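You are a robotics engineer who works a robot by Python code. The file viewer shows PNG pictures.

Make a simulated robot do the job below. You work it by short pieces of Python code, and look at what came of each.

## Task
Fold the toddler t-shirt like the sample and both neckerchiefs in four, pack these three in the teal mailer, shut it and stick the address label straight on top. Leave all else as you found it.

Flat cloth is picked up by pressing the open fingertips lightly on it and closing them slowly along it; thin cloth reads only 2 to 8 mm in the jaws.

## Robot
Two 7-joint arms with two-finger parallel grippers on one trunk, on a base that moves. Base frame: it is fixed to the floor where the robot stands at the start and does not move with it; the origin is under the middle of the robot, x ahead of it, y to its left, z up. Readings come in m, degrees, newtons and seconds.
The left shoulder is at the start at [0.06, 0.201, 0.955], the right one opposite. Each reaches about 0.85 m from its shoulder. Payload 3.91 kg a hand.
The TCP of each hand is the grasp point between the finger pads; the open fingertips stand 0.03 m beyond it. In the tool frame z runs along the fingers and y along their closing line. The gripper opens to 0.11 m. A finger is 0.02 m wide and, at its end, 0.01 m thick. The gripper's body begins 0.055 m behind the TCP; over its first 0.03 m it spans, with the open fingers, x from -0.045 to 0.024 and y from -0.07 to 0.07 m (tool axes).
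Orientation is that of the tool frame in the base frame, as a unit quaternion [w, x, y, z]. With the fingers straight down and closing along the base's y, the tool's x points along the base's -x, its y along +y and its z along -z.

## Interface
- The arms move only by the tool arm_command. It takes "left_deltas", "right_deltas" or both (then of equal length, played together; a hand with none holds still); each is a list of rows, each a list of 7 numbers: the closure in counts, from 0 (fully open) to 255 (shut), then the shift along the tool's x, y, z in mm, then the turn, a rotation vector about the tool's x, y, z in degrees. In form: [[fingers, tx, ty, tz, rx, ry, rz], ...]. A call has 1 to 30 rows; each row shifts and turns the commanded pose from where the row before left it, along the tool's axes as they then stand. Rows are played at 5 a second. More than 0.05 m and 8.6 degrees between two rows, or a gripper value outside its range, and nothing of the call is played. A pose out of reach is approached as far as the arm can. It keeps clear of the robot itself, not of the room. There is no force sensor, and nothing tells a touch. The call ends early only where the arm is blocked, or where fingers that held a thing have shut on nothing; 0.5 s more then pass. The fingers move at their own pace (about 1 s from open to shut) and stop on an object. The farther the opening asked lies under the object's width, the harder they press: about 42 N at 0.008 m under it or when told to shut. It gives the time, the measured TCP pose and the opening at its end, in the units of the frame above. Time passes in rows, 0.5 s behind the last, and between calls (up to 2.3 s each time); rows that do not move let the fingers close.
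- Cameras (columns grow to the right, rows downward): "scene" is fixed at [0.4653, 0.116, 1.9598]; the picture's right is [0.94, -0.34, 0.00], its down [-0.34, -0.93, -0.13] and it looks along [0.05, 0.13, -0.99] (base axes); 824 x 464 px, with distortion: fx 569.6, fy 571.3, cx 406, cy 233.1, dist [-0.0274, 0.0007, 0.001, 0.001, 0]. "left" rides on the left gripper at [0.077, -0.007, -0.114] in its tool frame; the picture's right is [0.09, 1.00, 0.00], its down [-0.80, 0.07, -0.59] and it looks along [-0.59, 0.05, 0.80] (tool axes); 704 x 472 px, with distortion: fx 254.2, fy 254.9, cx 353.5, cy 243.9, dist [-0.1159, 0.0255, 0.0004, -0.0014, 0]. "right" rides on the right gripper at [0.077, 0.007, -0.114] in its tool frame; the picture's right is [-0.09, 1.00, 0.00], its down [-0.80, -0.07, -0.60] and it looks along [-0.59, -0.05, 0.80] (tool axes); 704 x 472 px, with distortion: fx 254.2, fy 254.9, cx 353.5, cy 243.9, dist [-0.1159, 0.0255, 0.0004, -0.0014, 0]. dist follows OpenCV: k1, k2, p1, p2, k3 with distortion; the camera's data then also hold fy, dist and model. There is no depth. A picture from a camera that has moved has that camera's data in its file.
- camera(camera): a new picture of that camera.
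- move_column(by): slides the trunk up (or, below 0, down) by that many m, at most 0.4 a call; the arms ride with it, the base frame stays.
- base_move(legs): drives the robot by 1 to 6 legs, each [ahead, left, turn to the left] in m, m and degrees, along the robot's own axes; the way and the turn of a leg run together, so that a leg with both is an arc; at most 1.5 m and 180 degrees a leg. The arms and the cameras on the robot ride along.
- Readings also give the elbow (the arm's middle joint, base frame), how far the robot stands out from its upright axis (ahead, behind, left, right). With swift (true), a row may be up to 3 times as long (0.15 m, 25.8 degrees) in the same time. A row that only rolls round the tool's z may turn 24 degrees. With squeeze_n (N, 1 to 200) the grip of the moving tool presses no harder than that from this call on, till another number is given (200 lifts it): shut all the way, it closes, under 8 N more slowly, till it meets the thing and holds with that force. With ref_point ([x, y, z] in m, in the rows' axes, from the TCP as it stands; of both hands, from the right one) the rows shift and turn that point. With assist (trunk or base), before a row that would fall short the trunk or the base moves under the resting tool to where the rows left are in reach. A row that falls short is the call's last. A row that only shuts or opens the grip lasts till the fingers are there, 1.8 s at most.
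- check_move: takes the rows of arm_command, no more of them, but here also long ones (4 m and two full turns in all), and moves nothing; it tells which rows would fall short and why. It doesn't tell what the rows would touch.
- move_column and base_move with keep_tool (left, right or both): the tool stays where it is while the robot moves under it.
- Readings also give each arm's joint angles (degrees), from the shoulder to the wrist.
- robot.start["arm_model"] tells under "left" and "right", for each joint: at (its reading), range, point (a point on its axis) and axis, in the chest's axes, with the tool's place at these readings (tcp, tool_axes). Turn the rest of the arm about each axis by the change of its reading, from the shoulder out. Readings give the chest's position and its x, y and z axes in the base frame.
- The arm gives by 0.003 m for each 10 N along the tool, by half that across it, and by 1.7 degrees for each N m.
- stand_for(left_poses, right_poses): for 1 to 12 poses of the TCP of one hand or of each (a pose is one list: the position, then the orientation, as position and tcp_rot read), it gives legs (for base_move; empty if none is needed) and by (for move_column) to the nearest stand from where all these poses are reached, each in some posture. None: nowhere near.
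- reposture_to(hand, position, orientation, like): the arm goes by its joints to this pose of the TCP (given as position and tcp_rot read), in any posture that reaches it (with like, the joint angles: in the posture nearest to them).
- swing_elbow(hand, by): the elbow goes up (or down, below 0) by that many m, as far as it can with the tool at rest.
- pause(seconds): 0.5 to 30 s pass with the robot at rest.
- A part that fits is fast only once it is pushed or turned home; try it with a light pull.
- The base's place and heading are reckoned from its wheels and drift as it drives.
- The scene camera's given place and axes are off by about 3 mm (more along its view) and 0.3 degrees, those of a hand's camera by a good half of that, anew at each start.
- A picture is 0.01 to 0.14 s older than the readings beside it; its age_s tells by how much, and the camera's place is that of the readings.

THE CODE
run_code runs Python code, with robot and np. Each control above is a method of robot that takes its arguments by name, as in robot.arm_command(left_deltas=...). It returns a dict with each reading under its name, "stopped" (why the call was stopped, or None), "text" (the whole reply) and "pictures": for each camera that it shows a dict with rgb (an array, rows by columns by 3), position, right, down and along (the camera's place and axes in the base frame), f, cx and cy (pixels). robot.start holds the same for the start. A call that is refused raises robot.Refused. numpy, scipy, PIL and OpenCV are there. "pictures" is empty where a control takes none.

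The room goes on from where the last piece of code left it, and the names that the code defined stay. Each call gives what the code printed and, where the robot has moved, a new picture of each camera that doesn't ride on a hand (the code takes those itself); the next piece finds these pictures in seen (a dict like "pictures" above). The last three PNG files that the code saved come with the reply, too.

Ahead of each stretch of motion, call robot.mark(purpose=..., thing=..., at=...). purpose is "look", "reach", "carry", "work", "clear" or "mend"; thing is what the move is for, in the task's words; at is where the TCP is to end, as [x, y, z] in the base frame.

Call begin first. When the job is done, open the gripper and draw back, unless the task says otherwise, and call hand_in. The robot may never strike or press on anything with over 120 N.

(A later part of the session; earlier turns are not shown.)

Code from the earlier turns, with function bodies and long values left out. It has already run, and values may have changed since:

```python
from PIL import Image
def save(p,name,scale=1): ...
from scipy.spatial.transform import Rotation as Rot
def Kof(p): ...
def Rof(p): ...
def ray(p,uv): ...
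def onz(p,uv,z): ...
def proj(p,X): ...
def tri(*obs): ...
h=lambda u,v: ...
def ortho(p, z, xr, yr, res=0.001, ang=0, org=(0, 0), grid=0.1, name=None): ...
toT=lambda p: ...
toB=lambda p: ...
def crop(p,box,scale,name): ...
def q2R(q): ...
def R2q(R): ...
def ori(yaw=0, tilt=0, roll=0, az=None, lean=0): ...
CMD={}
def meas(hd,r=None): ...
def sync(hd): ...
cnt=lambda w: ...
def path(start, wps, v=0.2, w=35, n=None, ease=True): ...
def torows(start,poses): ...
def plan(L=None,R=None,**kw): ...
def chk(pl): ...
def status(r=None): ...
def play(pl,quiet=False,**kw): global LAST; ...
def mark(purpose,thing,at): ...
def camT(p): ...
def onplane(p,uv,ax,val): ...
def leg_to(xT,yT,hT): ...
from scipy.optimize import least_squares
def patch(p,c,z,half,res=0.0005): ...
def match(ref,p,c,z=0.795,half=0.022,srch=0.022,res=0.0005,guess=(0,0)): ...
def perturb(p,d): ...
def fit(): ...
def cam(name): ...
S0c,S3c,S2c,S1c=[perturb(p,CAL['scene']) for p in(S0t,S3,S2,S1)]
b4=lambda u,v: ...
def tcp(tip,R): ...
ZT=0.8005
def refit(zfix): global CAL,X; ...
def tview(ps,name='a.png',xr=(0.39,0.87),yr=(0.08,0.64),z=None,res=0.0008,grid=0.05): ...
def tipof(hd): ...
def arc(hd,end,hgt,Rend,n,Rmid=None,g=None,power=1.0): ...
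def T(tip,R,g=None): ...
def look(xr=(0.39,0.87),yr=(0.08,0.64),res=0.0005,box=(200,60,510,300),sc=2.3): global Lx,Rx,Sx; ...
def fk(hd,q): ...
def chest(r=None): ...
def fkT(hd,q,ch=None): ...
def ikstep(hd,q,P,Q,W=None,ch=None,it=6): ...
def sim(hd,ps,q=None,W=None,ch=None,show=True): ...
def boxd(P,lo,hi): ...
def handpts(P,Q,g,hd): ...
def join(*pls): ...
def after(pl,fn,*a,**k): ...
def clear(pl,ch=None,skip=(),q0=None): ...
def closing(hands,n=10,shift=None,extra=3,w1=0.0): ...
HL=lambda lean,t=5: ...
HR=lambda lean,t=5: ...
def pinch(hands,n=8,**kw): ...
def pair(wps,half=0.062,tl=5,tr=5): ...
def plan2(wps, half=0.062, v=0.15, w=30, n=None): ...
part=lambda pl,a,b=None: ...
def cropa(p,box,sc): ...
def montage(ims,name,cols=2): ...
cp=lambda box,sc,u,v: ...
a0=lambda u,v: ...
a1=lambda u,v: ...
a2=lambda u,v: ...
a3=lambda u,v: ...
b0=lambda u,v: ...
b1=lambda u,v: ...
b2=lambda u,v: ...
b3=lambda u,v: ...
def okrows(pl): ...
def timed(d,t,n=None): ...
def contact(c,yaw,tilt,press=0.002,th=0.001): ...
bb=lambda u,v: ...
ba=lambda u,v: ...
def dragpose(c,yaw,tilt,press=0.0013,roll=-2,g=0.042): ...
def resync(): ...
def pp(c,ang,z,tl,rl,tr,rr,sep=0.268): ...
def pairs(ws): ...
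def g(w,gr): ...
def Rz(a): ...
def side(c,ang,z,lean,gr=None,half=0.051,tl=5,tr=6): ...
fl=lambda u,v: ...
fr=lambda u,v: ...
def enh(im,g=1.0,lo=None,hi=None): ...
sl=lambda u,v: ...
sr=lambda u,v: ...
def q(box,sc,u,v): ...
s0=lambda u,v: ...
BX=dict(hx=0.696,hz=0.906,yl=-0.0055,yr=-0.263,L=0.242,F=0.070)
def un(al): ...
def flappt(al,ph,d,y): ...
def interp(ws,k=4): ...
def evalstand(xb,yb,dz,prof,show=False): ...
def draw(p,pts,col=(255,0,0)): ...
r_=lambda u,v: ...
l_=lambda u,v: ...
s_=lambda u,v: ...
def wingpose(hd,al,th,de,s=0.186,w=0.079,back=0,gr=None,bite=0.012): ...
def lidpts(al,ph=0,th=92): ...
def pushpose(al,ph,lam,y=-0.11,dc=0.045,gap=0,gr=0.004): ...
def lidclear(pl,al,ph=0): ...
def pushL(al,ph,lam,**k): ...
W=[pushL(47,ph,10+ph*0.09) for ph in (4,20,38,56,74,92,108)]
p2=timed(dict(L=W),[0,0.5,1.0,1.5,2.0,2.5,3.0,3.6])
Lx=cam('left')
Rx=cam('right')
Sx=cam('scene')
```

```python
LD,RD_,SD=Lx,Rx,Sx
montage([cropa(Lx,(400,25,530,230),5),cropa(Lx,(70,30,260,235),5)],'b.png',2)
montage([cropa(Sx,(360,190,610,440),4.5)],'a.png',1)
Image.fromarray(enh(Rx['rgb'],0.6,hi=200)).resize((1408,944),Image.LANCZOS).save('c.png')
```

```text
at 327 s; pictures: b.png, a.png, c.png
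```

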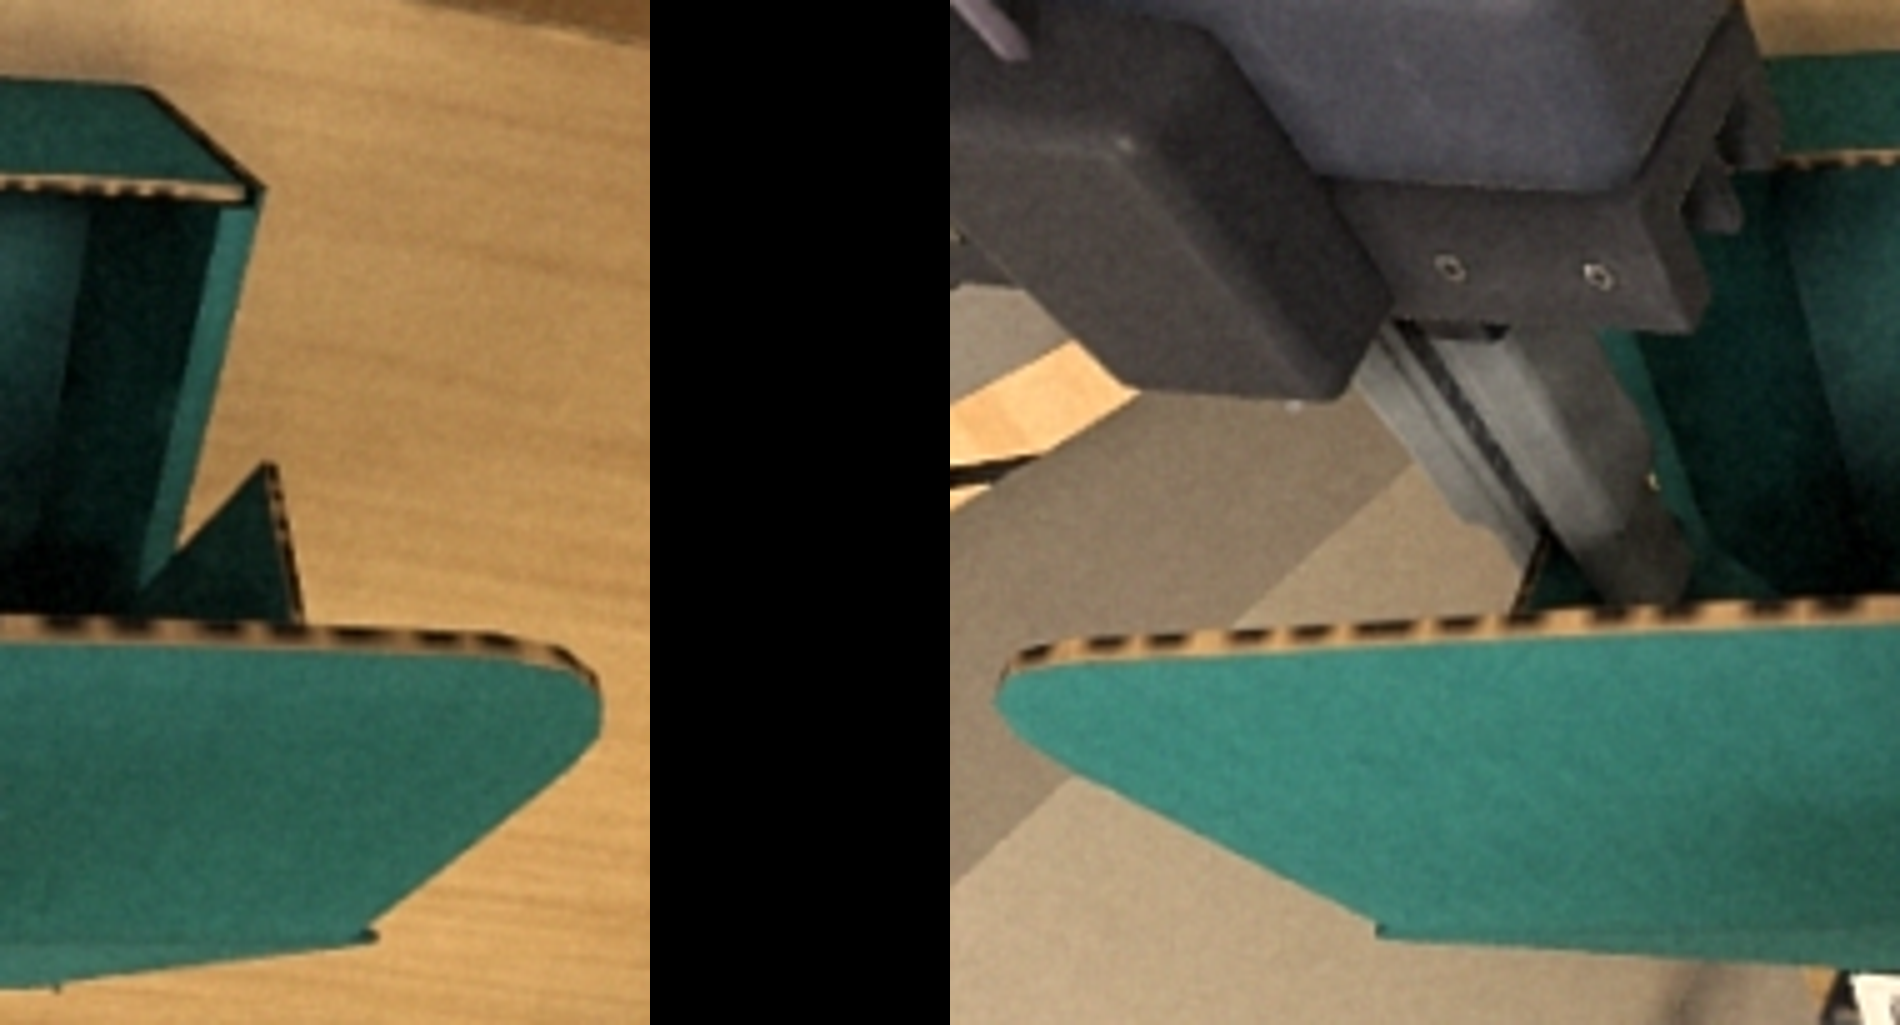

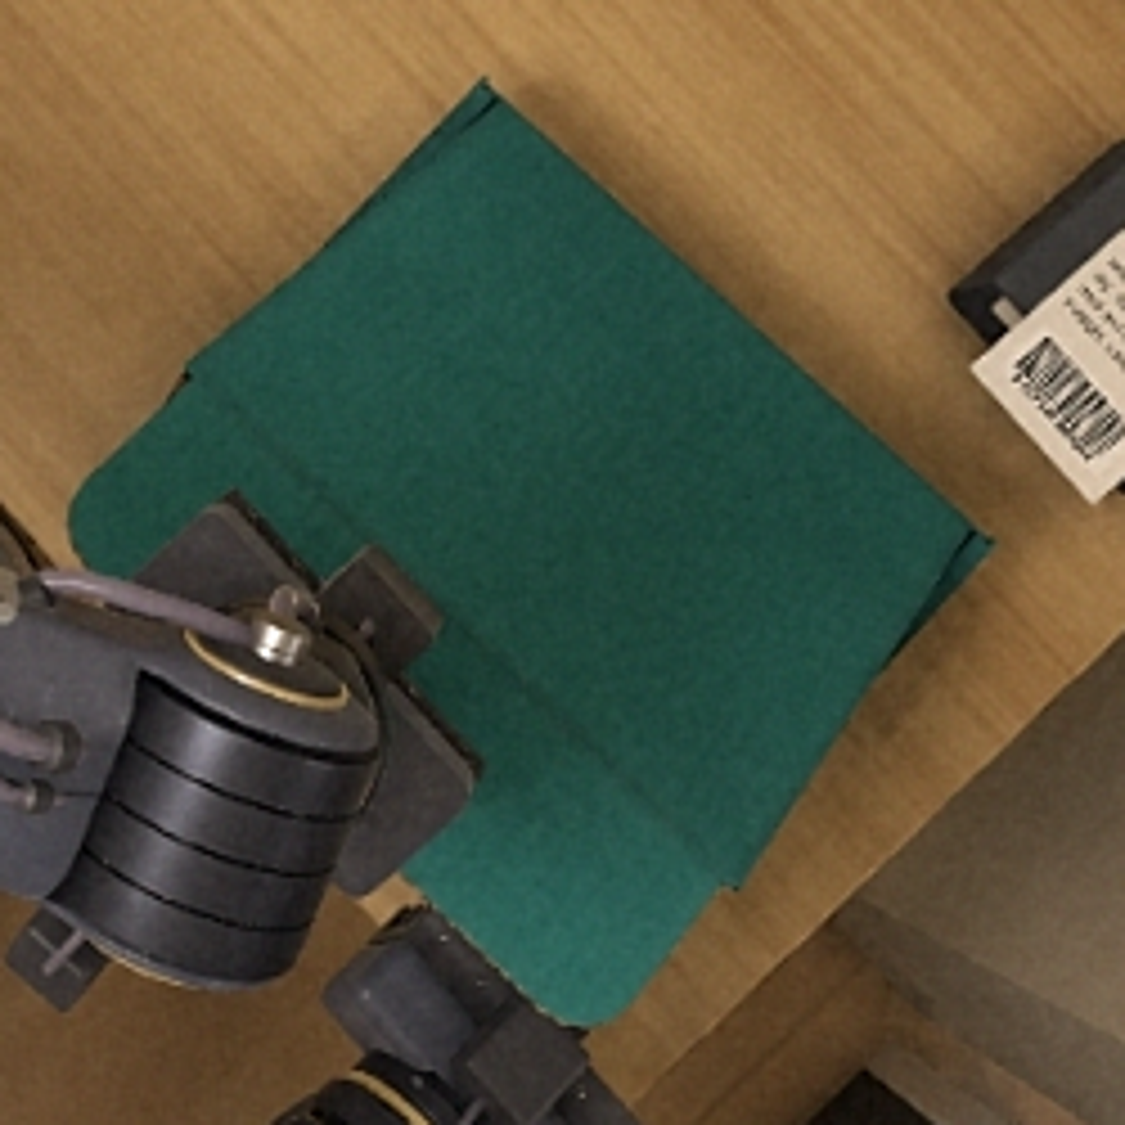

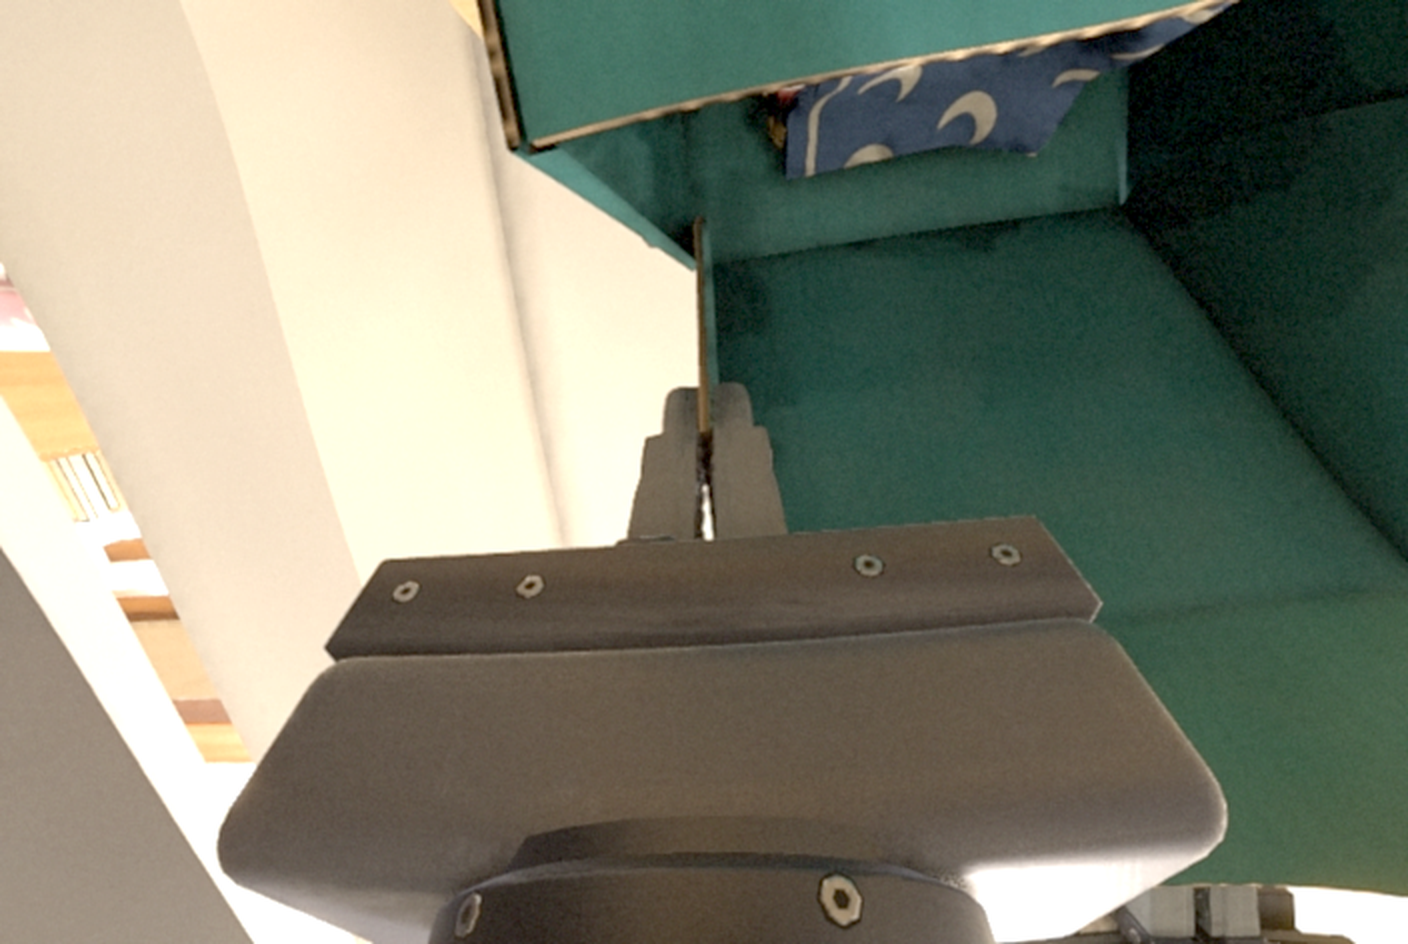

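```python
def boxpts(x):
    c=x[:3];Rb=Rot.from_euler('xyz',x[3:6],degrees=True).as_matrix();u,n=un(x[6]);ph=np.radians(x[7]);f=np.cos(ph)*u+np.sin(ph)*n;Y=np.array([0,1.,0])
    P=dict(bL=(0.003,0.140,0),bR=(0.003,-0.140,0),fL=(-0.2435,0.140,0),fR=(-0.2435,-0.140,0),fLb=(-0.2435,0.14,-0.1065),fRb=(-0.2435,-0.14,-0.1065),bLb=(0.003,0.14,-0.1065),bRb=(0.003,-0.14,-0.1065),
       lL=u*0.24+Y*0.130-n*0.001,lR=u*0.24-Y*0.130-n*0.001,tL=u*0.24+f*0.07+Y*0.104,tR=u*0.24+f*0.07-Y*0.104,notch=(-0.242,0,-0.006))
    return {k:c+Rb@np.array(v,float) for k,v in P.items()}
def fitbox(obs,x0,flat=False):
    def res(x):
        P=boxpts(x);r=[]
        for p,k,uv in obs: r+=list(np.ravel(proj(p,P[k]))[:2]-np.array(uv))
        r+=[(x[7]-x0[7])*0.01,(x[6]-x0[6])*0.01]
        if flat: r+=[(x[2]-0.907)*2000,x[3]*10,x[4]*10]
        return np.array(r)
    s=least_squares(res,x0,x_scale=[.01,.01,.01,1,1,1,1,1]);print(np.round(s.x,4),'res',np.round(s.fun,1));return s.x
sq=lambda u,v:q((360,190),4.5,u,v);la=lambda u,v:q((400,25),5,u,v);lb=lambda u,v:q((70,30),5,u-950,v)
obs=[(SD,'bL',sq(485,76)),(SD,'bR',sq(996,541)),(SD,'lL',sq(185,372)),(SD,'lR',sq(740,890)),(LD,'fL',la(266,187)),(LD,'fLb',la(148,87)),(LD,'lL',la(380,937)),(LD,'lR',lb(1377,936)),(LD,'tL',la(490,642)),(LD,'tR',lb(1070,648)),(RD_,'fR',(257,75)),(RD_,'bR',(347,134))]
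XB=fitbox(obs,np.array([0.695,-0.135,0.91,0,0,0,45,40.]))
for k,v in boxpts(XB).items(): print(k,np.round(v,4))
print(tipof('left'),meas('left'))
```

```text
[ 0.6928 -0.1316  0.9183 -2.0955 -1.0476  4.4212 41.9066 17.9979] res [-1.4 -2.2  0.3 -2.3 -2.  -0.1  0.5  2.5  2.3 -0.4  2.3 -0.1  3.9 -0.3 -5.5 -2.7 -2.7  1.6  5.8  1.1 -3.6  0.3  0.6  4.2 -0.2 -0. ]
bL [0.6851 0.0081 0.9132]
bR [ 0.7065 -0.2708  0.9235]
fL [ 0.4394 -0.0109  0.9087]
fR [ 0.4607 -0.2898  0.919 ]
fLb [ 0.4416 -0.0146  0.8023]
fRb [ 0.463  -0.2936  0.8126]
bLb [0.6873 0.0044 0.8068]
bRb [ 0.7087 -0.2746  0.8171]
lL [ 0.5021 -0.0101  1.0712]
lR [ 0.5219 -0.2692  1.0807]
tL [ 0.439  -0.04    1.0986]
tR [ 0.4549 -0.2473  1.1062]
notch [ 0.4517 -0.1504  0.9079]
[ 0.4891 -0.11    1.0867] (array([ 0.481, -0.11 ,  1.121]), array([[-0.9694,  0.0009,  0.2456],
       [-0.0005,  1.    , -0.0057],
       [-0.2456, -0.0057, -0.9694]]))
at 327 s; pictures: none, as the robot has not moved
```

```python
print('lL',tri((SD,sq(185,372)),(LD,la(380,937))));print('lR',tri((SD,sq(740,890)),(LD,lb(1377,936))))
print('bL',tri((SD,sq(485,76)),(LD,la(58,992))));print('bR',tri((SD,sq(996,541)),(RD_,(347,134))))
print('fL',onz(LD,la(266,187),0.907),'fLb',onz(LD,la(148,87),ZT))
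def plane(p,uv1,uv2):
    a=onz(p,uv1,1.0);b=onz(p,uv2,1.0);o=np.array(p['position']);nn=np.cross(a-o,b-o);return nn/np.linalg.norm(nn),o
def line2(p1,p2,y):
    A=np.array([p1[0],p2[0],[0,1,0]]);return np.linalg.solve(A,[p1[0]@p1[1],p2[0]@p2[1],y])
pl_=plane(LD,lb(1100,645),la(400,637))
for uv in (sq(440,918),sq(500,965),sq(560,1012)):
    a=onz(SD,uv,1.0);o=np.array(SD['position']);t=(pl_[0]@(pl_[1]-o))/(pl_[0]@(a-o));print('flap edge',o+(a-o)*t)
pw_=plane(LD,lb(1800,162),la(200,190));pr_=plane(RD_,(270,72),(600,3))
for y in (-0.28,-0.2,-0.1,-0.01): print('front wall',line2(pw_,pr_,y))
for uv in ((350,152.5),(300,151),(400,152.5)): print(pl_[0]@(onz(LD,uv,1.09)-pl_[1]))
montage([cropa(LD,(270,130,430,240),8)],'a.png',1)
```

```text
lL (array([ 0.5043, -0.0121,  1.0696]), array([0.0002, 0.0002]))
lR (array([ 0.5241, -0.2657,  1.0811]), array([0.0003, 0.0003]))
bL (array([0.6859, 0.0035, 0.9056]), array([0.0004, 0.0004]))
bR (array([ 0.7042, -0.2726,  0.9188]), array([0.0018, 0.0018]))
fL [ 0.4404 -0.0126  0.907 ] fLb [ 0.4424 -0.0172  0.8005]
flap edge [ 0.4449 -0.1996  1.1136]
flap edge [ 0.449  -0.2239  1.1108]
flap edge [ 0.453  -0.2482  1.1079]
front wall [ 0.4607 -0.28    0.9186]
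front wall [ 0.4554 -0.2     0.9139]
front wall [ 0.4486 -0.1     0.908 ]
front wall [ 0.4426 -0.01    0.9028]
0.001721277633695888
0.0006979875389196911
0.0015219631141322261
at 327 s; pictures: a.png
```

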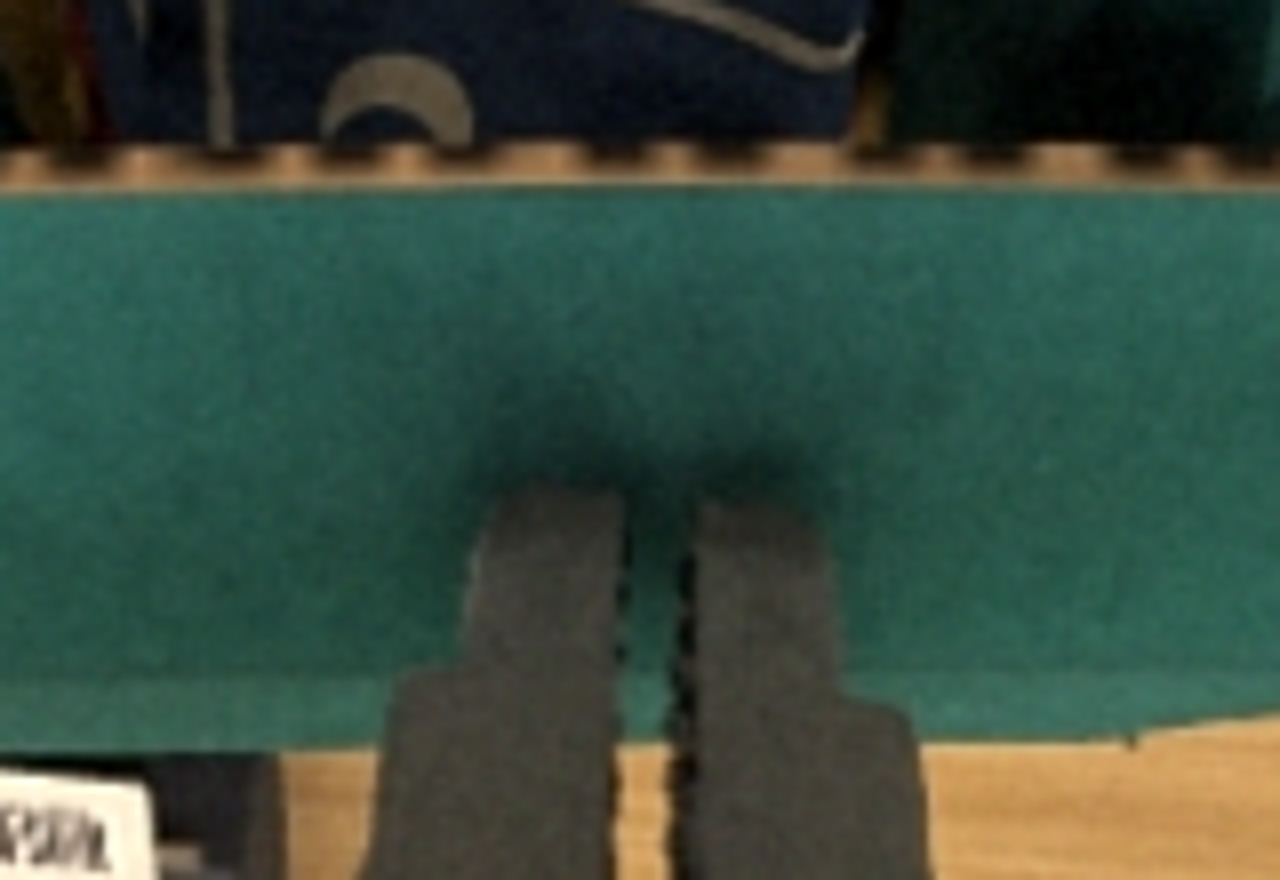

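```python
W=[T((0.492,-0.112,1.112),ori(0,12,0),0.004),T((0.492,-0.135,1.148),ori(0,9,0),0.004),T((0.486,-0.19,1.158),ori(0,6,0),0.004)]
p3=timed(dict(L=W),[0,0.8,1.5,2.3]);clear(p3,skip=('lid','lidtop'))
mark('mend','teal mailer',(0.483,-0.19,1.188))
play(p3)
Lx=cam('left');Rx=cam('right');Sx=cam('scene')
Image.fromarray(np.vstack([Lx['rgb'][:330],Rx['rgb'][:330]])).resize((1232,1155),Image.LANCZOS).save('b.png')
montage([cropa(Sx,(360,190,610,440),4.5)],'a.png',1)
```

```text
left end q [-67.  74.  -7.  22.  -6.  99.  63.] elbow [0.3154 0.1126 1.3137] max elbow y 0.162 wrist [ 0.447  -0.1628  1.3784] err 0.0397
    {}
    arms apart 89 0
left T [ 0.4865 -0.1662  1.1855] err mm [ 3.6 23.8 -2.3] rot 1.3 w 0.0042 elbow [0.3292 0.0946 1.271 ] q [-65.7, 82.6, -8.7, 3.1, -7.0, 108.9, 61.2]
right T [ 0.4929 -0.2613  0.995 ] err mm [ 0.  -0.9 -0.1] rot 0.4 w 0.0026 elbow [ 0.0829 -0.3157  1.281 ] q [117.3, 44.2, 64.1, 134.5, -59.4, -28.5, -23.8]
t 330.2 stopped None base [0.0616, 0.2016, 22.3] chest [0.0611, 0.2009, 1.1247]
at 330 s; pictures: scene, b.png, a.png
```

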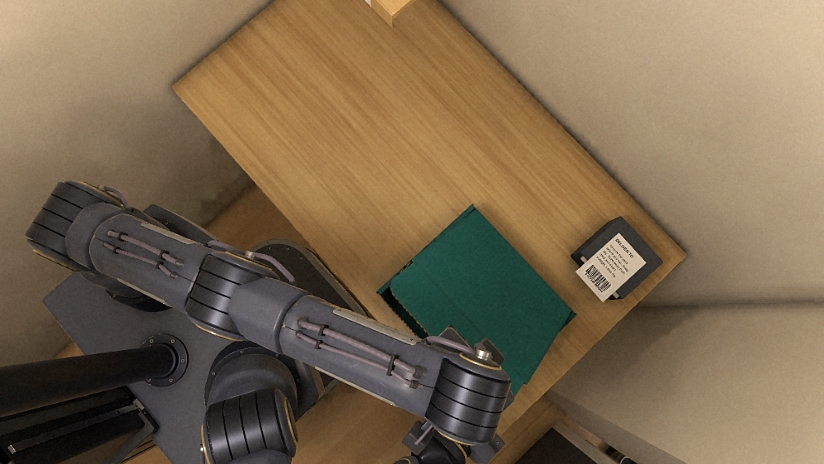

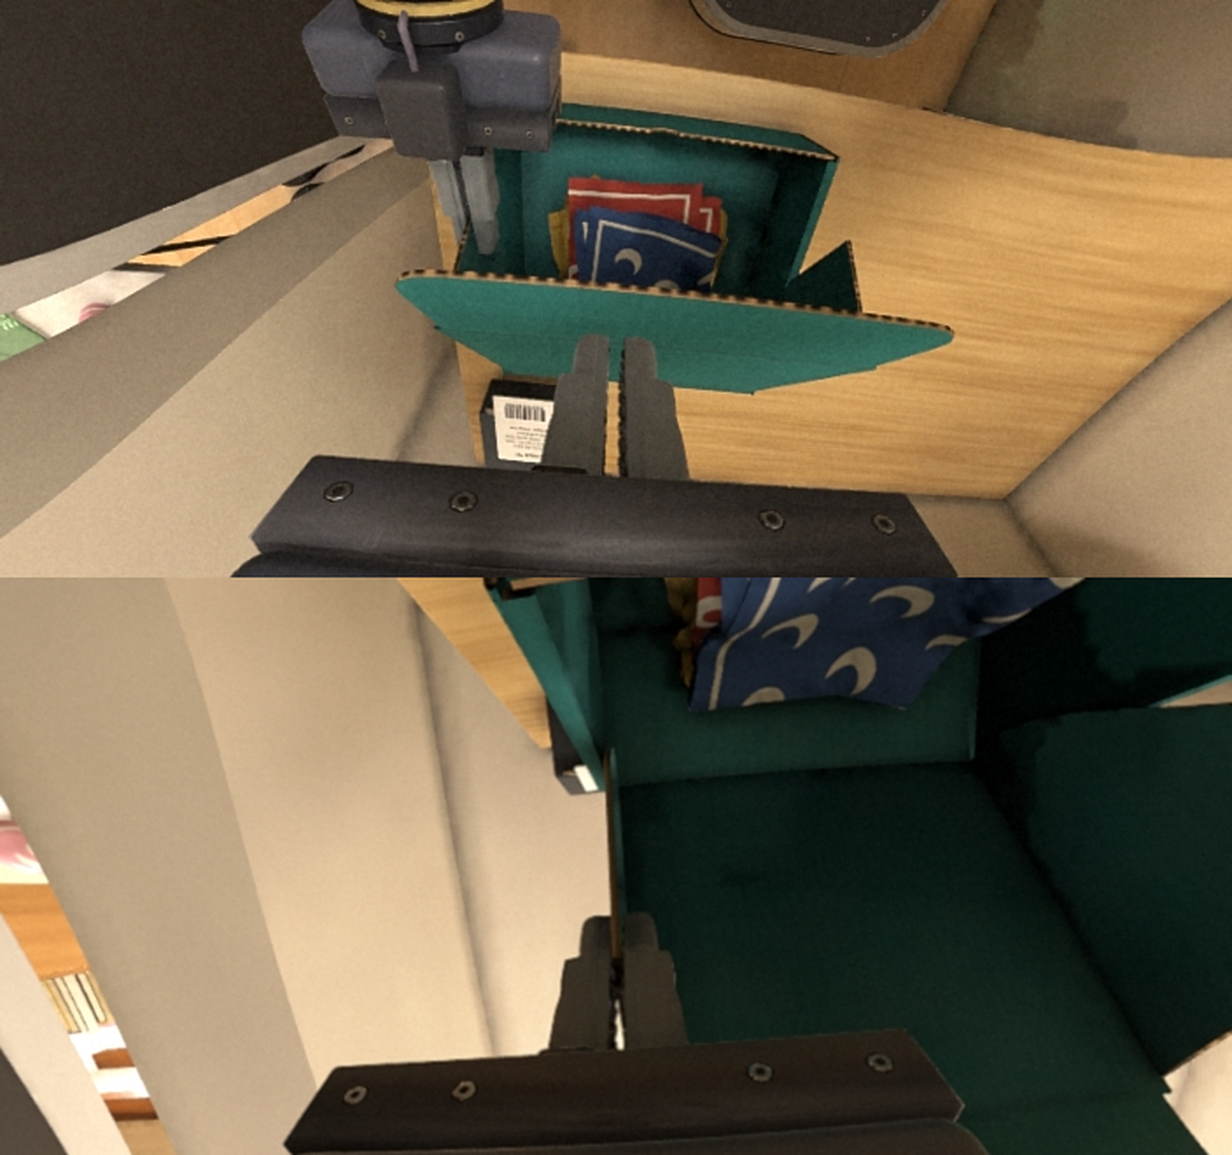

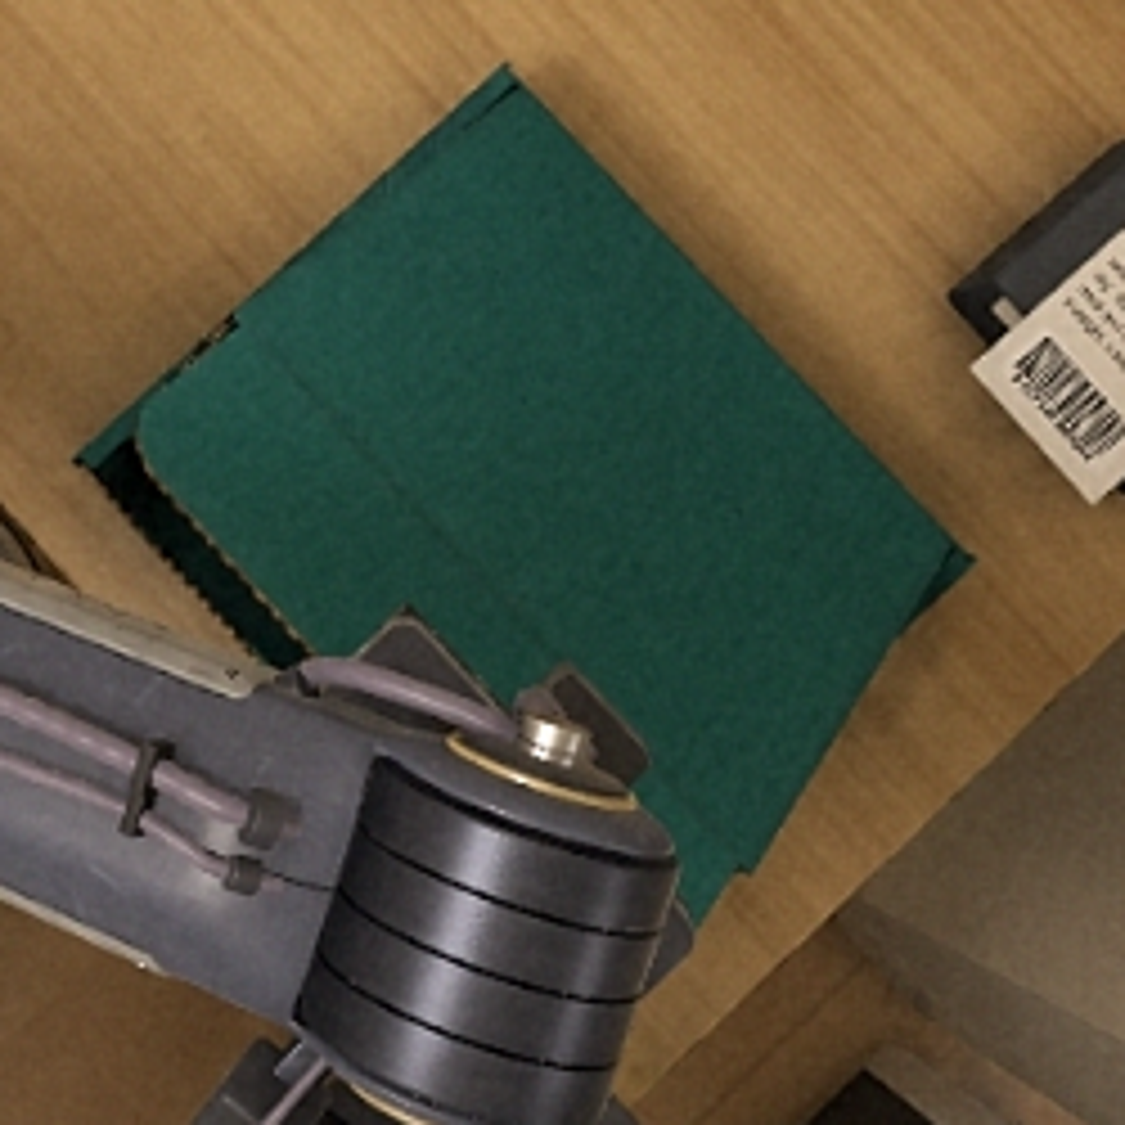

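```python
sync('left');CMD['left'][2]=0.004
lq=lambda u,v:(u/1.75-0.2,v/1.75-0.2)
obs=[(Sx,'bL',sq(507,63)),(Sx,'bR',sq(976,560)),(Sx,'fL',sq(74,460)),(Sx,'lL',sq(232,315)),(Sx,'lR',sq(752,873)),(Lx,'fL',lq(838,157)),(Lx,'lL',lq(877,368)),(Lx,'lR',lq(435,328)),(Lx,'tL',lq(925,321)),(Lx,'tR',lq(422,272))]
XB=fitbox(obs,np.array([0.695,-0.135,0.907,0,0,0,47,3.]),flat=True)
for k,v in boxpts(XB).items(): print(k,np.round(v,4))
def flapX(X,al,ph,d,yl):
    c=X[:3];Rb=Rot.from_euler('xyz',X[3:6],degrees=True).as_matrix();u,n=un(al);p=np.radians(ph)
    f=np.cos(p)*u+np.sin(p)*n;out=np.sin(p)*u-np.cos(p)*n
    return c+Rb@(0.24*u+d*f+np.array([0,yl,0])),Rb@out,Rb@f
def push1(X,al,ph,lam,t=35,d=0.057,yl=-0.08,gap=0,gr=0.025):
    R=HL(lam,t);sg=np.sign(R[0,1]);p,out,f=flapX(X,al,ph,d,yl)
    C=np.array([[x,sg*(gr/2+y),z] for x in(-.009,.009) for y,z in((0,.03),(.007,.03),(.01,.027),(.015,.014))])@R.T
    ref=R@np.array([.009,sg*(gr/2+.005),.028]);hgt=((C-ref)@out).min()
    return (p+out*(0.0015+gap-hgt)-ref,R,gr)
al=XB[6]
W=[T((0.476,-0.19,1.158),HL(6,18)@Rot.from_euler('z',0).as_matrix() if False else ori(-45,22,-12),0.02),push1(XB,al,3,4,gap=0.012)]
p4=timed(dict(L=W),[0,1.3,2.6]);clear(p4,skip=('lid','lidtop'));lidclear(p4,47,3);chk(p4)
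W5=[push1(XB,al,ph,4+ph*0.17) for ph in (6,22,40,58,76,94,112,130)]
for w in W5: print(np.round(w[0]+0.03*w[1][:,2],4))
def fn(): 
    global p5
    p5=timed(dict(L=W5),[0,0.5,1.1,1.7,2.3,2.9,3.5,4.1,4.8])
after(p4,fn)
pj=dict(left=p4['left']+p5['left']);clear(pj,skip=('lid','lidtop'))
```

```text
[ 0.6947 -0.1375  0.9069  0.0397 -0.0035  0.198  46.4598  6.2275] res [ 0.2 -0.8  1.4 -0.7 -0.4  0.7 -0.3 -0.9  1.6  1.8  0.9 -0.9  1.1 -0.7 -4.4 -0.4 -0.8  0.2  3.7  0.4  0.  -0.  -0.1  0.4 -0. ]
bL [0.6972 0.0025 0.907 ]
bR [ 0.6982 -0.2775  0.9068]
fL [0.4507 0.0017 0.907 ]
fR [ 0.4517 -0.2783  0.9068]
fLb [0.4507 0.0018 0.8005]
fRb [ 0.4517 -0.2782  0.8003]
bLb [0.6972 0.0026 0.8005]
bRb [ 0.6982 -0.2774  0.8003]
lL [ 0.5297 -0.0082  1.0817]
lR [ 0.5306 -0.2682  1.0815]
tL [ 0.4756 -0.0344  1.1262]
tR [ 0.4763 -0.2424  1.126 ]
notch [ 0.4527 -0.1383  0.9009]
left end q [-53.  60.  17.  57. -13.  49. -25.] elbow [0.3669 0.2003 1.3637] max elbow y 0.201 wrist [ 0.4697 -0.092   1.3277] err 0.0000
    {}
    arms apart 73 13
left [(81, 23), (82, 23), (83, 22), (83, 21), (83, 20), (83, 19), (82, 19), (80, 19), (76, 17), (72, 14), (67, 11), (62, 10), (57, 10), (55, 9)]
rows [14] every row is in reach
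[ 0.4726 -0.2268  1.1245]
[ 0.4623 -0.2269  1.1106]
[ 0.4557 -0.2269  1.092 ]
[ 0.4553 -0.2269  1.0719]
[ 0.4606 -0.2268  1.0541]
[ 0.4707 -0.2268  1.0387]
[ 0.4847 -0.2267  1.0271]
[ 0.5007 -0.2267  1.0203]
left end q [-66.  64.  -5.  76. -27.  17. -13.] elbow [0.313  0.1516 1.3588] max elbow y 0.201 wrist [ 0.416  -0.0919  1.1931] err 0.0000
    {}
    arms apart 4 36
at 330 s; pictures: scene
```

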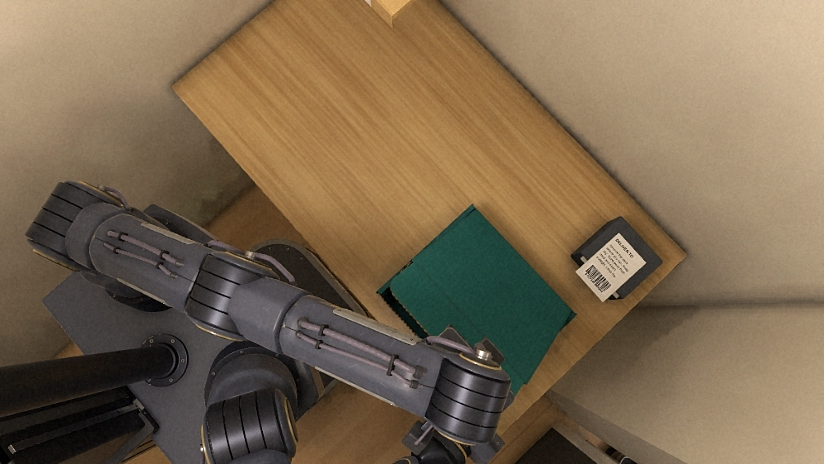

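```python
def hboxes(g,hd):
    s=-0.007 if hd=='left' else 0.007
    B=[((-.025,-.069,-.115),(.025,.069,-.055)),((-.046,-.024,-.1),(-.025,.024,-.055)),((.06,s-.017,-.14),(.099,s+.017,-.104)),((-.04,-.04,-.2),(.04,.04,-.115)),((0,-.01,-.15),(.07,.01,-.13))]
    for sg in(-1,1):
        for z0,z1,t,xw in((.014,.03,.01,.01),(-.02,.014,.018,.011),(-.055,-.02,.023,.013)):
            a,b=sorted((sg*g/2,sg*(g/2+t)));B.append(((-xw,a,z0),(xw,b,z1)))
    return B
def dense(P,Q,g,hd,st=0.008):
    o=[]
    for lo,hi in hboxes(g,hd):
        ax=[np.linspace(a,b,max(2,int((b-a)/st)+1)) for a,b in zip(lo,hi)];o.append(np.array(np.meshgrid(*ax)).reshape(3,-1).T)
    return P+np.vstack(o)@Q.T
def hh(a,b):
    X=(dense(*a,'left')-b[0])@b[1];return min(boxd(X,lo,hi).min() for lo,hi in hboxes(b[2],'right'))
def lidgap(w,hd,X,al,ph):
    c=X[:3];Rb=Rot.from_euler('xyz',X[3:6],degrees=True).as_matrix();u,n=un(al);P=(dense(*w,hd,0.004)-c)@Rb;s=P@u;ww=P@n
    a=boxd(np.c_[s,P[:,1],ww],(0,-0.131,-0.0014),(0.24,0.131,0.0014)).min();cs,sn=np.cos(np.radians(ph)),np.sin(np.radians(ph))
    b=boxd(np.c_[(s-0.24)*cs+ww*sn,P[:,1],-(s-0.24)*sn+ww*cs],(0,-0.124,-0.0014),(0.07,0.124,0.0014)).min()
    return round(a*1000),round(b*1000)
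Rr=(meas('right')[0],meas('right')[1],0.003)
for yl,gr,t in((-0.08,0.016,35),(-0.07,0.016,35),(-0.06,0.016,35),(-0.07,0.016,42)):
    print(yl,gr,t,[round(hh(push1(XB,al,ph,4+ph*0.15,t=t,yl=yl,gr=gr),Rr)*1000) for ph in (22,40,58,76,94,112,130,140)],[lidgap(push1(XB,al,ph,4+ph*0.15,t=t,yl=yl,gr=gr),'left',XB,al,ph)[0] for ph in (94,112,130,140)])
print('flap vs right hand',[lidgap(Rr,'right',XB,al,ph)[1] for ph in (22,40,58,76,94,112,130,140)])
```

```text
-0.08 0.016 35 [46, 28, 12, 2, 1, 7, 10, 12] [33, 21, 12, 8]
-0.07 0.016 35 [50, 33, 17, 7, 0, 7, 15, 17] [33, 21, 12, 8]
-0.06 0.016 35 [56, 38, 22, 7, 4, 7, 18, 20] [33, 21, 12, 8]
-0.07 0.016 42 [50, 34, 19, 7, 0, 7, 15, 19] [26, 13, 4, 0]
flap vs right hand [51, 30, 10, 14, 15, 12, 14, 18]
at 330 s; pictures: none, as the robot has not moved
```

```python
def push1(X,al,ph,lam,t=35,d=0.057,yl=-0.07,gap=0,gr=0.018,psi=0):
    R=HL(lam,t)@Rz(psi);sg=np.sign(R[0,1]);p,out,f=flapX(X,al,ph,d,yl)
    C=np.array([[x,sg*(gr/2+y),z] for x in(-.009,.009) for y,z in((0,.03),(.007,.03),(.01,.027),(.015,.014))])@R.T
    ref=R@np.array([.009,sg*(gr/2+.005),.028]);hgt=((C-ref)@out).min()
    return (p+out*(0.0015+gap-hgt)-ref,R,gr)
PH=(6,22,40,58,76,94,112,130,140)
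for psi in (-20,0,20):
  for lam in ((2,2,2,2,3,6,11,20,26),):
    ws=[push1(XB,al,ph,l,psi=psi) for ph,l in zip(PH,lam)]
    print(psi,[round(hh(w,Rr)*1000) for w in ws],[lidgap(w,'left',XB,al,ph) for w,ph in zip(ws,PH)])
```

```text
-20 [68, 52, 36, 23, 12, 7, 10, 17, 16] [(52, 0), (51, 0), (47, 0), (40, 0), (27, 0), (13, 0), (6, 0), (3, 0), (2, 0)]
0 [66, 52, 36, 21, 12, 5, 8, 15, 15] [(52, 0), (51, 0), (48, 0), (43, 0), (36, 0), (23, 0), (15, 0), (10, 0), (8, 0)]
20 [65, 51, 35, 21, 6, 2, 5, 13, 15] [(53, 0), (52, 0), (50, 0), (43, 0), (38, 0), (26, 0), (17, 0), (10, 0), (7, 0)]
at 330 s; pictures: none, as the robot has not moved
```

```python
lam=(2,2,1,0,0,3,9,19,25)
for yl in (-0.07,-0.055,-0.04):
  for gr,d,psi in ((0.013,0.056,0),(0.013,0.056,-12)):
    ws=[push1(XB,al,ph,l,psi=psi,gr=gr,d=d,yl=yl) for ph,l in zip(PH,lam)]
    print(yl,gr,d,psi,[round(hh(w,Rr)*1000) for w in ws],[lidgap(w,'left',XB,al,ph)[0] for w,ph in zip(ws,PH)])
w=push1(XB,al,94,3,gr=0.013,d=0.056);D=dense(*w,'left');Xr=(D-Rr[0])@Rr[1]
for i,(lo,hi) in enumerate(hboxes(0.003,'right')):
    dd=boxd(Xr,lo,hi);j=dd.argmin();print(i,round(dd[j]*1000),np.round((D[j]-w[0])@w[1],3),np.round(Xr[j],3))
```

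```text
-0.07 0.013 0.056 0 [67, 53, 38, 24, 14, 10, 14, 19, 18] [51, 50, 47, 42, 34, 22, 14, 10, 7]
-0.07 0.013 0.056 -12 [68, 53, 38, 25, 14, 12, 14, 21, 21] [51, 50, 46, 40, 27, 16, 10, 6, 3]
-0.055 0.013 0.056 0 [75, 61, 46, 30, 16, 10, 14, 24, 25] [51, 50, 47, 42, 34, 22, 14, 10, 7]
-0.055 0.013 0.056 -12 [74, 61, 47, 33, 19, 11, 14, 26, 28] [51, 50, 46, 40, 27, 16, 10, 6, 3]
-0.04 0.013 0.056 0 [81, 66, 48, 32, 21, 13, 17, 26, 32] [51, 50, 47, 42, 34, 22, 14, 10, 7]
-0.04 0.013 0.056 -12 [83, 68, 49, 34, 21, 14, 19, 28, 33] [51, 50, 46, 40, 27, 16, 10, 6, 3]
0 10 [ 0.01  -0.016  0.03 ] [-0.03   0.053 -0.046]
1 14 [-0.01  -0.017  0.03 ] [-0.041  0.037 -0.05 ]
2 111 [ 0.01  -0.016  0.03 ] [-0.03   0.053 -0.046]
3 54 [-0.011 -0.025  0.006] [-0.056  0.05  -0.065]
4 91 [-0.011 -0.025  0.014] [-0.05   0.045 -0.062]
5 67 [-0.01   0.016  0.03 ] [-0.053  0.037 -0.019]
6 55 [-0.01  -0.006  0.03 ] [-0.044  0.037 -0.04 ]
7 47 [-0.01  -0.017  0.03 ] [-0.041  0.037 -0.05 ]
8 59 [0.    0.016 0.03 ] [-0.047  0.045 -0.017]
9 42 [-0.    -0.007  0.03 ] [-0.039  0.045 -0.038]
10 30 [-0.    -0.017  0.03 ] [-0.035  0.045 -0.048]
at 330 s; pictures: none, as the robot has not moved
```

```python
K=dict(gr=0.013,d=0.056,yl=-0.07,psi=-6)
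W=[T((0.48,-0.185,1.158),ori(-45,20,-14),0.013),push1(XB,al,6,2,gap=0.008,**K)]
p4=timed(dict(L=W),[0,1.2,2.4]);clear(p4,skip=('lid','lidtop'));print([lidgap(w,'left',XB,al,6)[1] for w in p4['left']]);chk(p4)
mark('reach','teal mailer',(0.48,-0.2,1.16))
play(p4)
W5=[push1(XB,al,ph,l,**K) for ph,l in ((8,2),(22,2),(40,1),(58,0))]
p5=timed(dict(L=W5),[0,0.5,1.1,1.8,2.6])
mark('work','teal mailer',(0.463,-0.2,1.10))
play(p5)
Lx=cam('left');Rx=cam('right');Sx=cam('scene')
Image.fromarray(np.vstack([Lx['rgb'][:330],Rx['rgb'][:330]])).resize((1232,1155),Image.LANCZOS).save('b.png')
montage([cropa(Sx,(360,190,610,440),4.5)],'a.png',1)
```

```text
left end q [-52.  59.  16.  59. -10.  49. -21.] elbow [0.3706 0.2068 1.3653] max elbow y 0.207 wrist [ 0.4786 -0.083   1.3239] err 0.0000
    {}
    arms apart 75 13
[27, 27, 27, 26, 25, 25, 25, 24, 22, 18, 14, 8, 1, 0]
rows [14] every row is in reach
left T [ 0.4787 -0.2     1.1603] err mm [-5.8  0.6  4.2] rot 0.7 w 0.0141 elbow [0.3692 0.2112 1.367 ] q [-52.2, 58.9, 16.4, 58.9, -9.4, 49.6, -20.7]
right T [ 0.4939 -0.2621  0.9947] err mm [ 1.  -1.7 -0.4] rot 0.1 w 0.0029 elbow [ 0.0834 -0.317   1.278 ] q [116.9, 44.6, 63.9, 134.1, -59.3, -28.6, -23.8]
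t 333.4 stopped None base [0.0615, 0.2016, 22.3] chest [0.0601, 0.2015, 1.1248]
left T [ 0.4614 -0.2007  1.1048] err mm [-2.2 -0.1  2.8] rot 0.5 w 0.0128 elbow [0.3753 0.2076 1.36  ] q [-51.4, 60.5, 16.5, 67.1, -9.3, 40.5, -19.9]
right T [ 0.4937 -0.2618  0.9943] err mm [ 0.8 -1.4 -0.8] rot 0.2 w 0.0026 elbow [ 0.0825 -0.3166  1.279 ] q [117.0, 44.5, 63.8, 134.3, -59.2, -28.6, -24.0]
t 336.4 stopped None base [0.0616, 0.2016, 22.3] chest [0.0608, 0.2013, 1.1247]
at 336 s; pictures: scene, b.png, a.png
```

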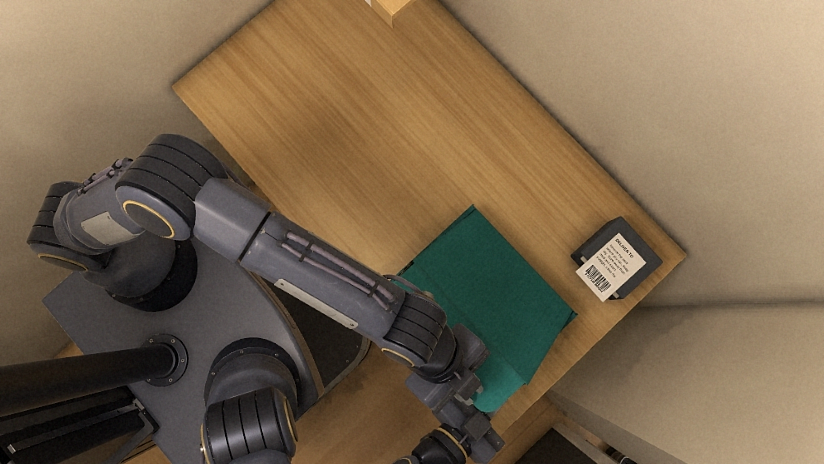

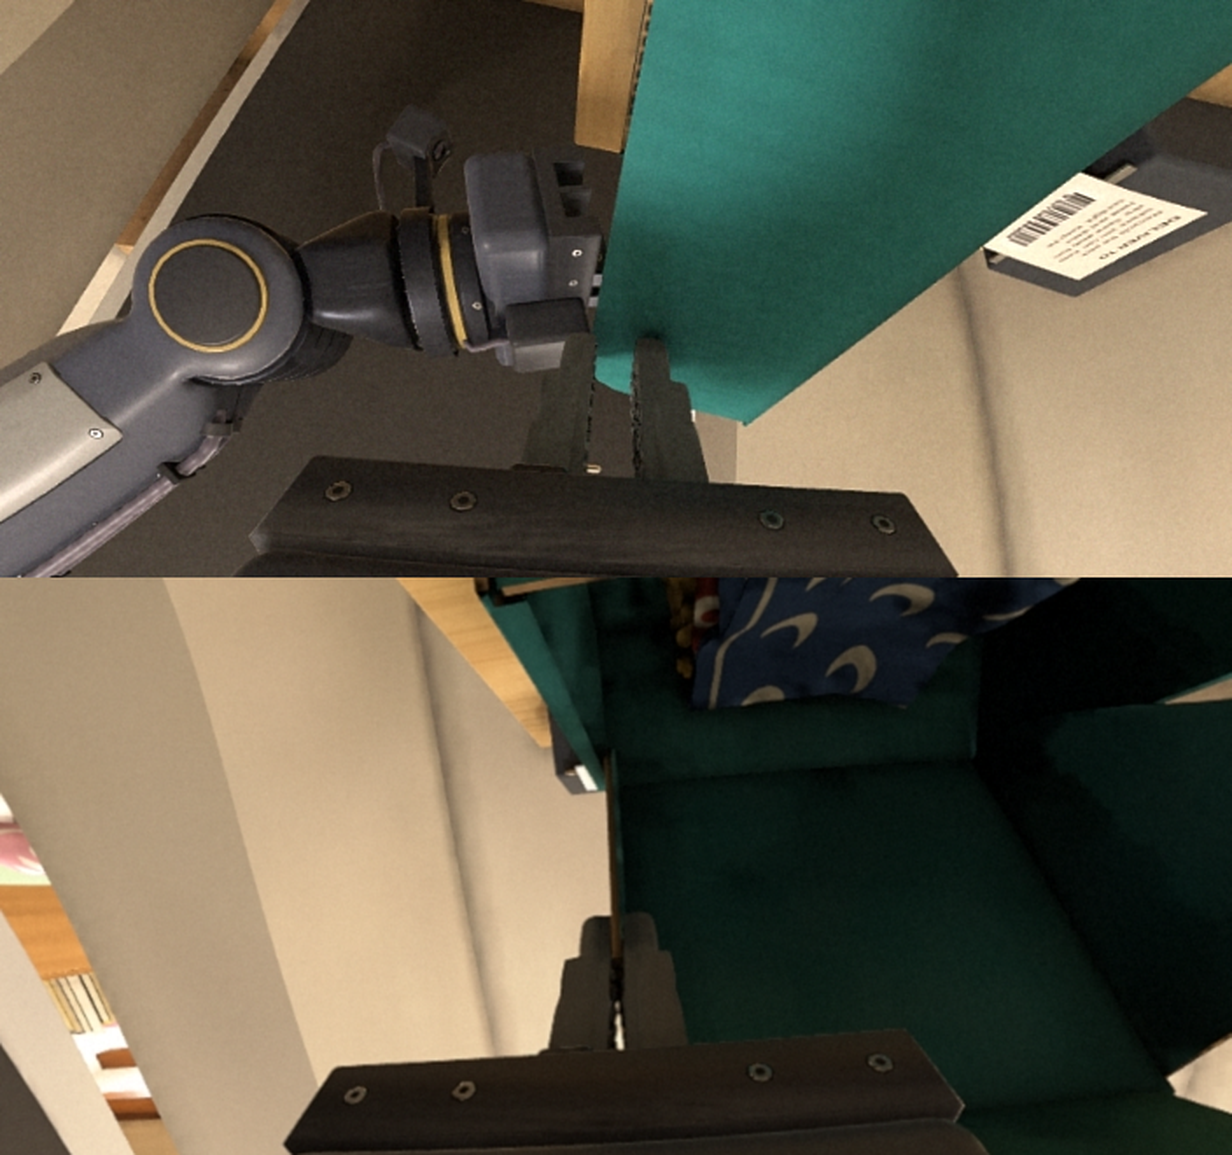

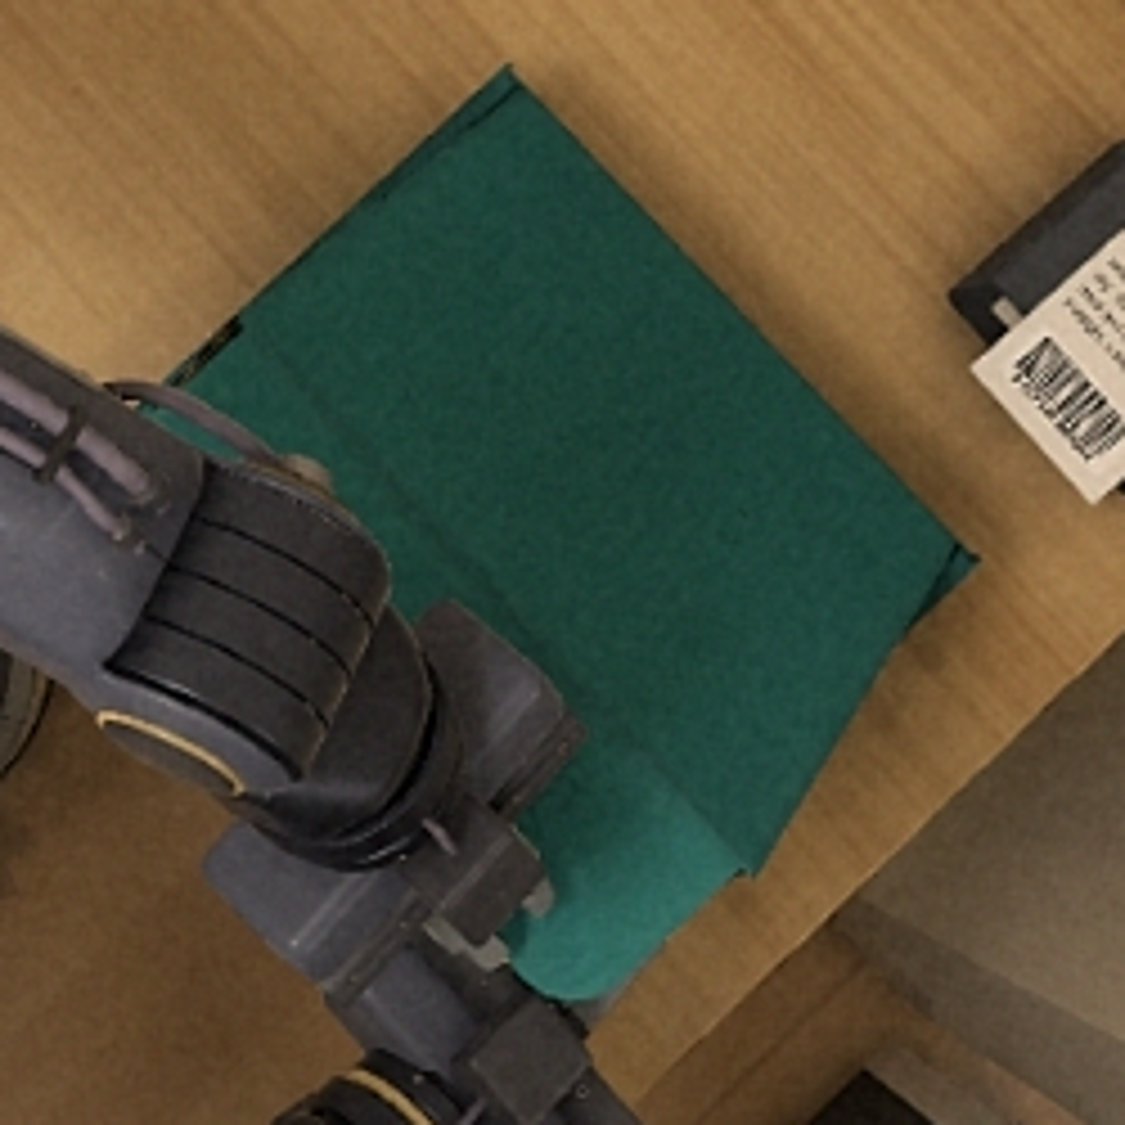

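```python
W5=[push1(XB,al,ph,l,**K) for ph,l in ((76,0),(94,3),(112,9))]
p5=timed(dict(L=W5),[0,0.8,1.5,2.3])
mark('work','teal mailer',(0.485,-0.2,1.05))
play(p5)
Lx=cam('left');Rx=cam('right');Sx=cam('scene')
Image.fromarray(np.vstack([Lx['rgb'][:330],enh(Rx['rgb'],0.7,hi=220)[:330]])).resize((1232,1155),Image.LANCZOS).save('b.png')
montage([cropa(Sx,(360,190,610,440),4.5)],'a.png',1)
```

```text
left T [ 0.4848 -0.2003  1.0592] err mm [-1.9  0.2  0.3] rot 0.3 w 0.0128 elbow [0.3707 0.1911 1.352 ] q [-53.7, 63.0, 10.6, 70.7, -14.5, 30.5, -19.6]
right T [ 0.4939 -0.2618  0.9949] err mm [ 1.  -1.4 -0.2] rot 0.2 w 0.0026 elbow [ 0.0838 -0.3161  1.28  ] q [117.0, 44.3, 63.9, 134.3, -59.1, -28.7, -24.0]
t 339.4 stopped None base [0.0616, 0.2016, 22.3] chest [0.061, 0.2014, 1.1247]
at 339 s; pictures: scene, b.png, a.png
```

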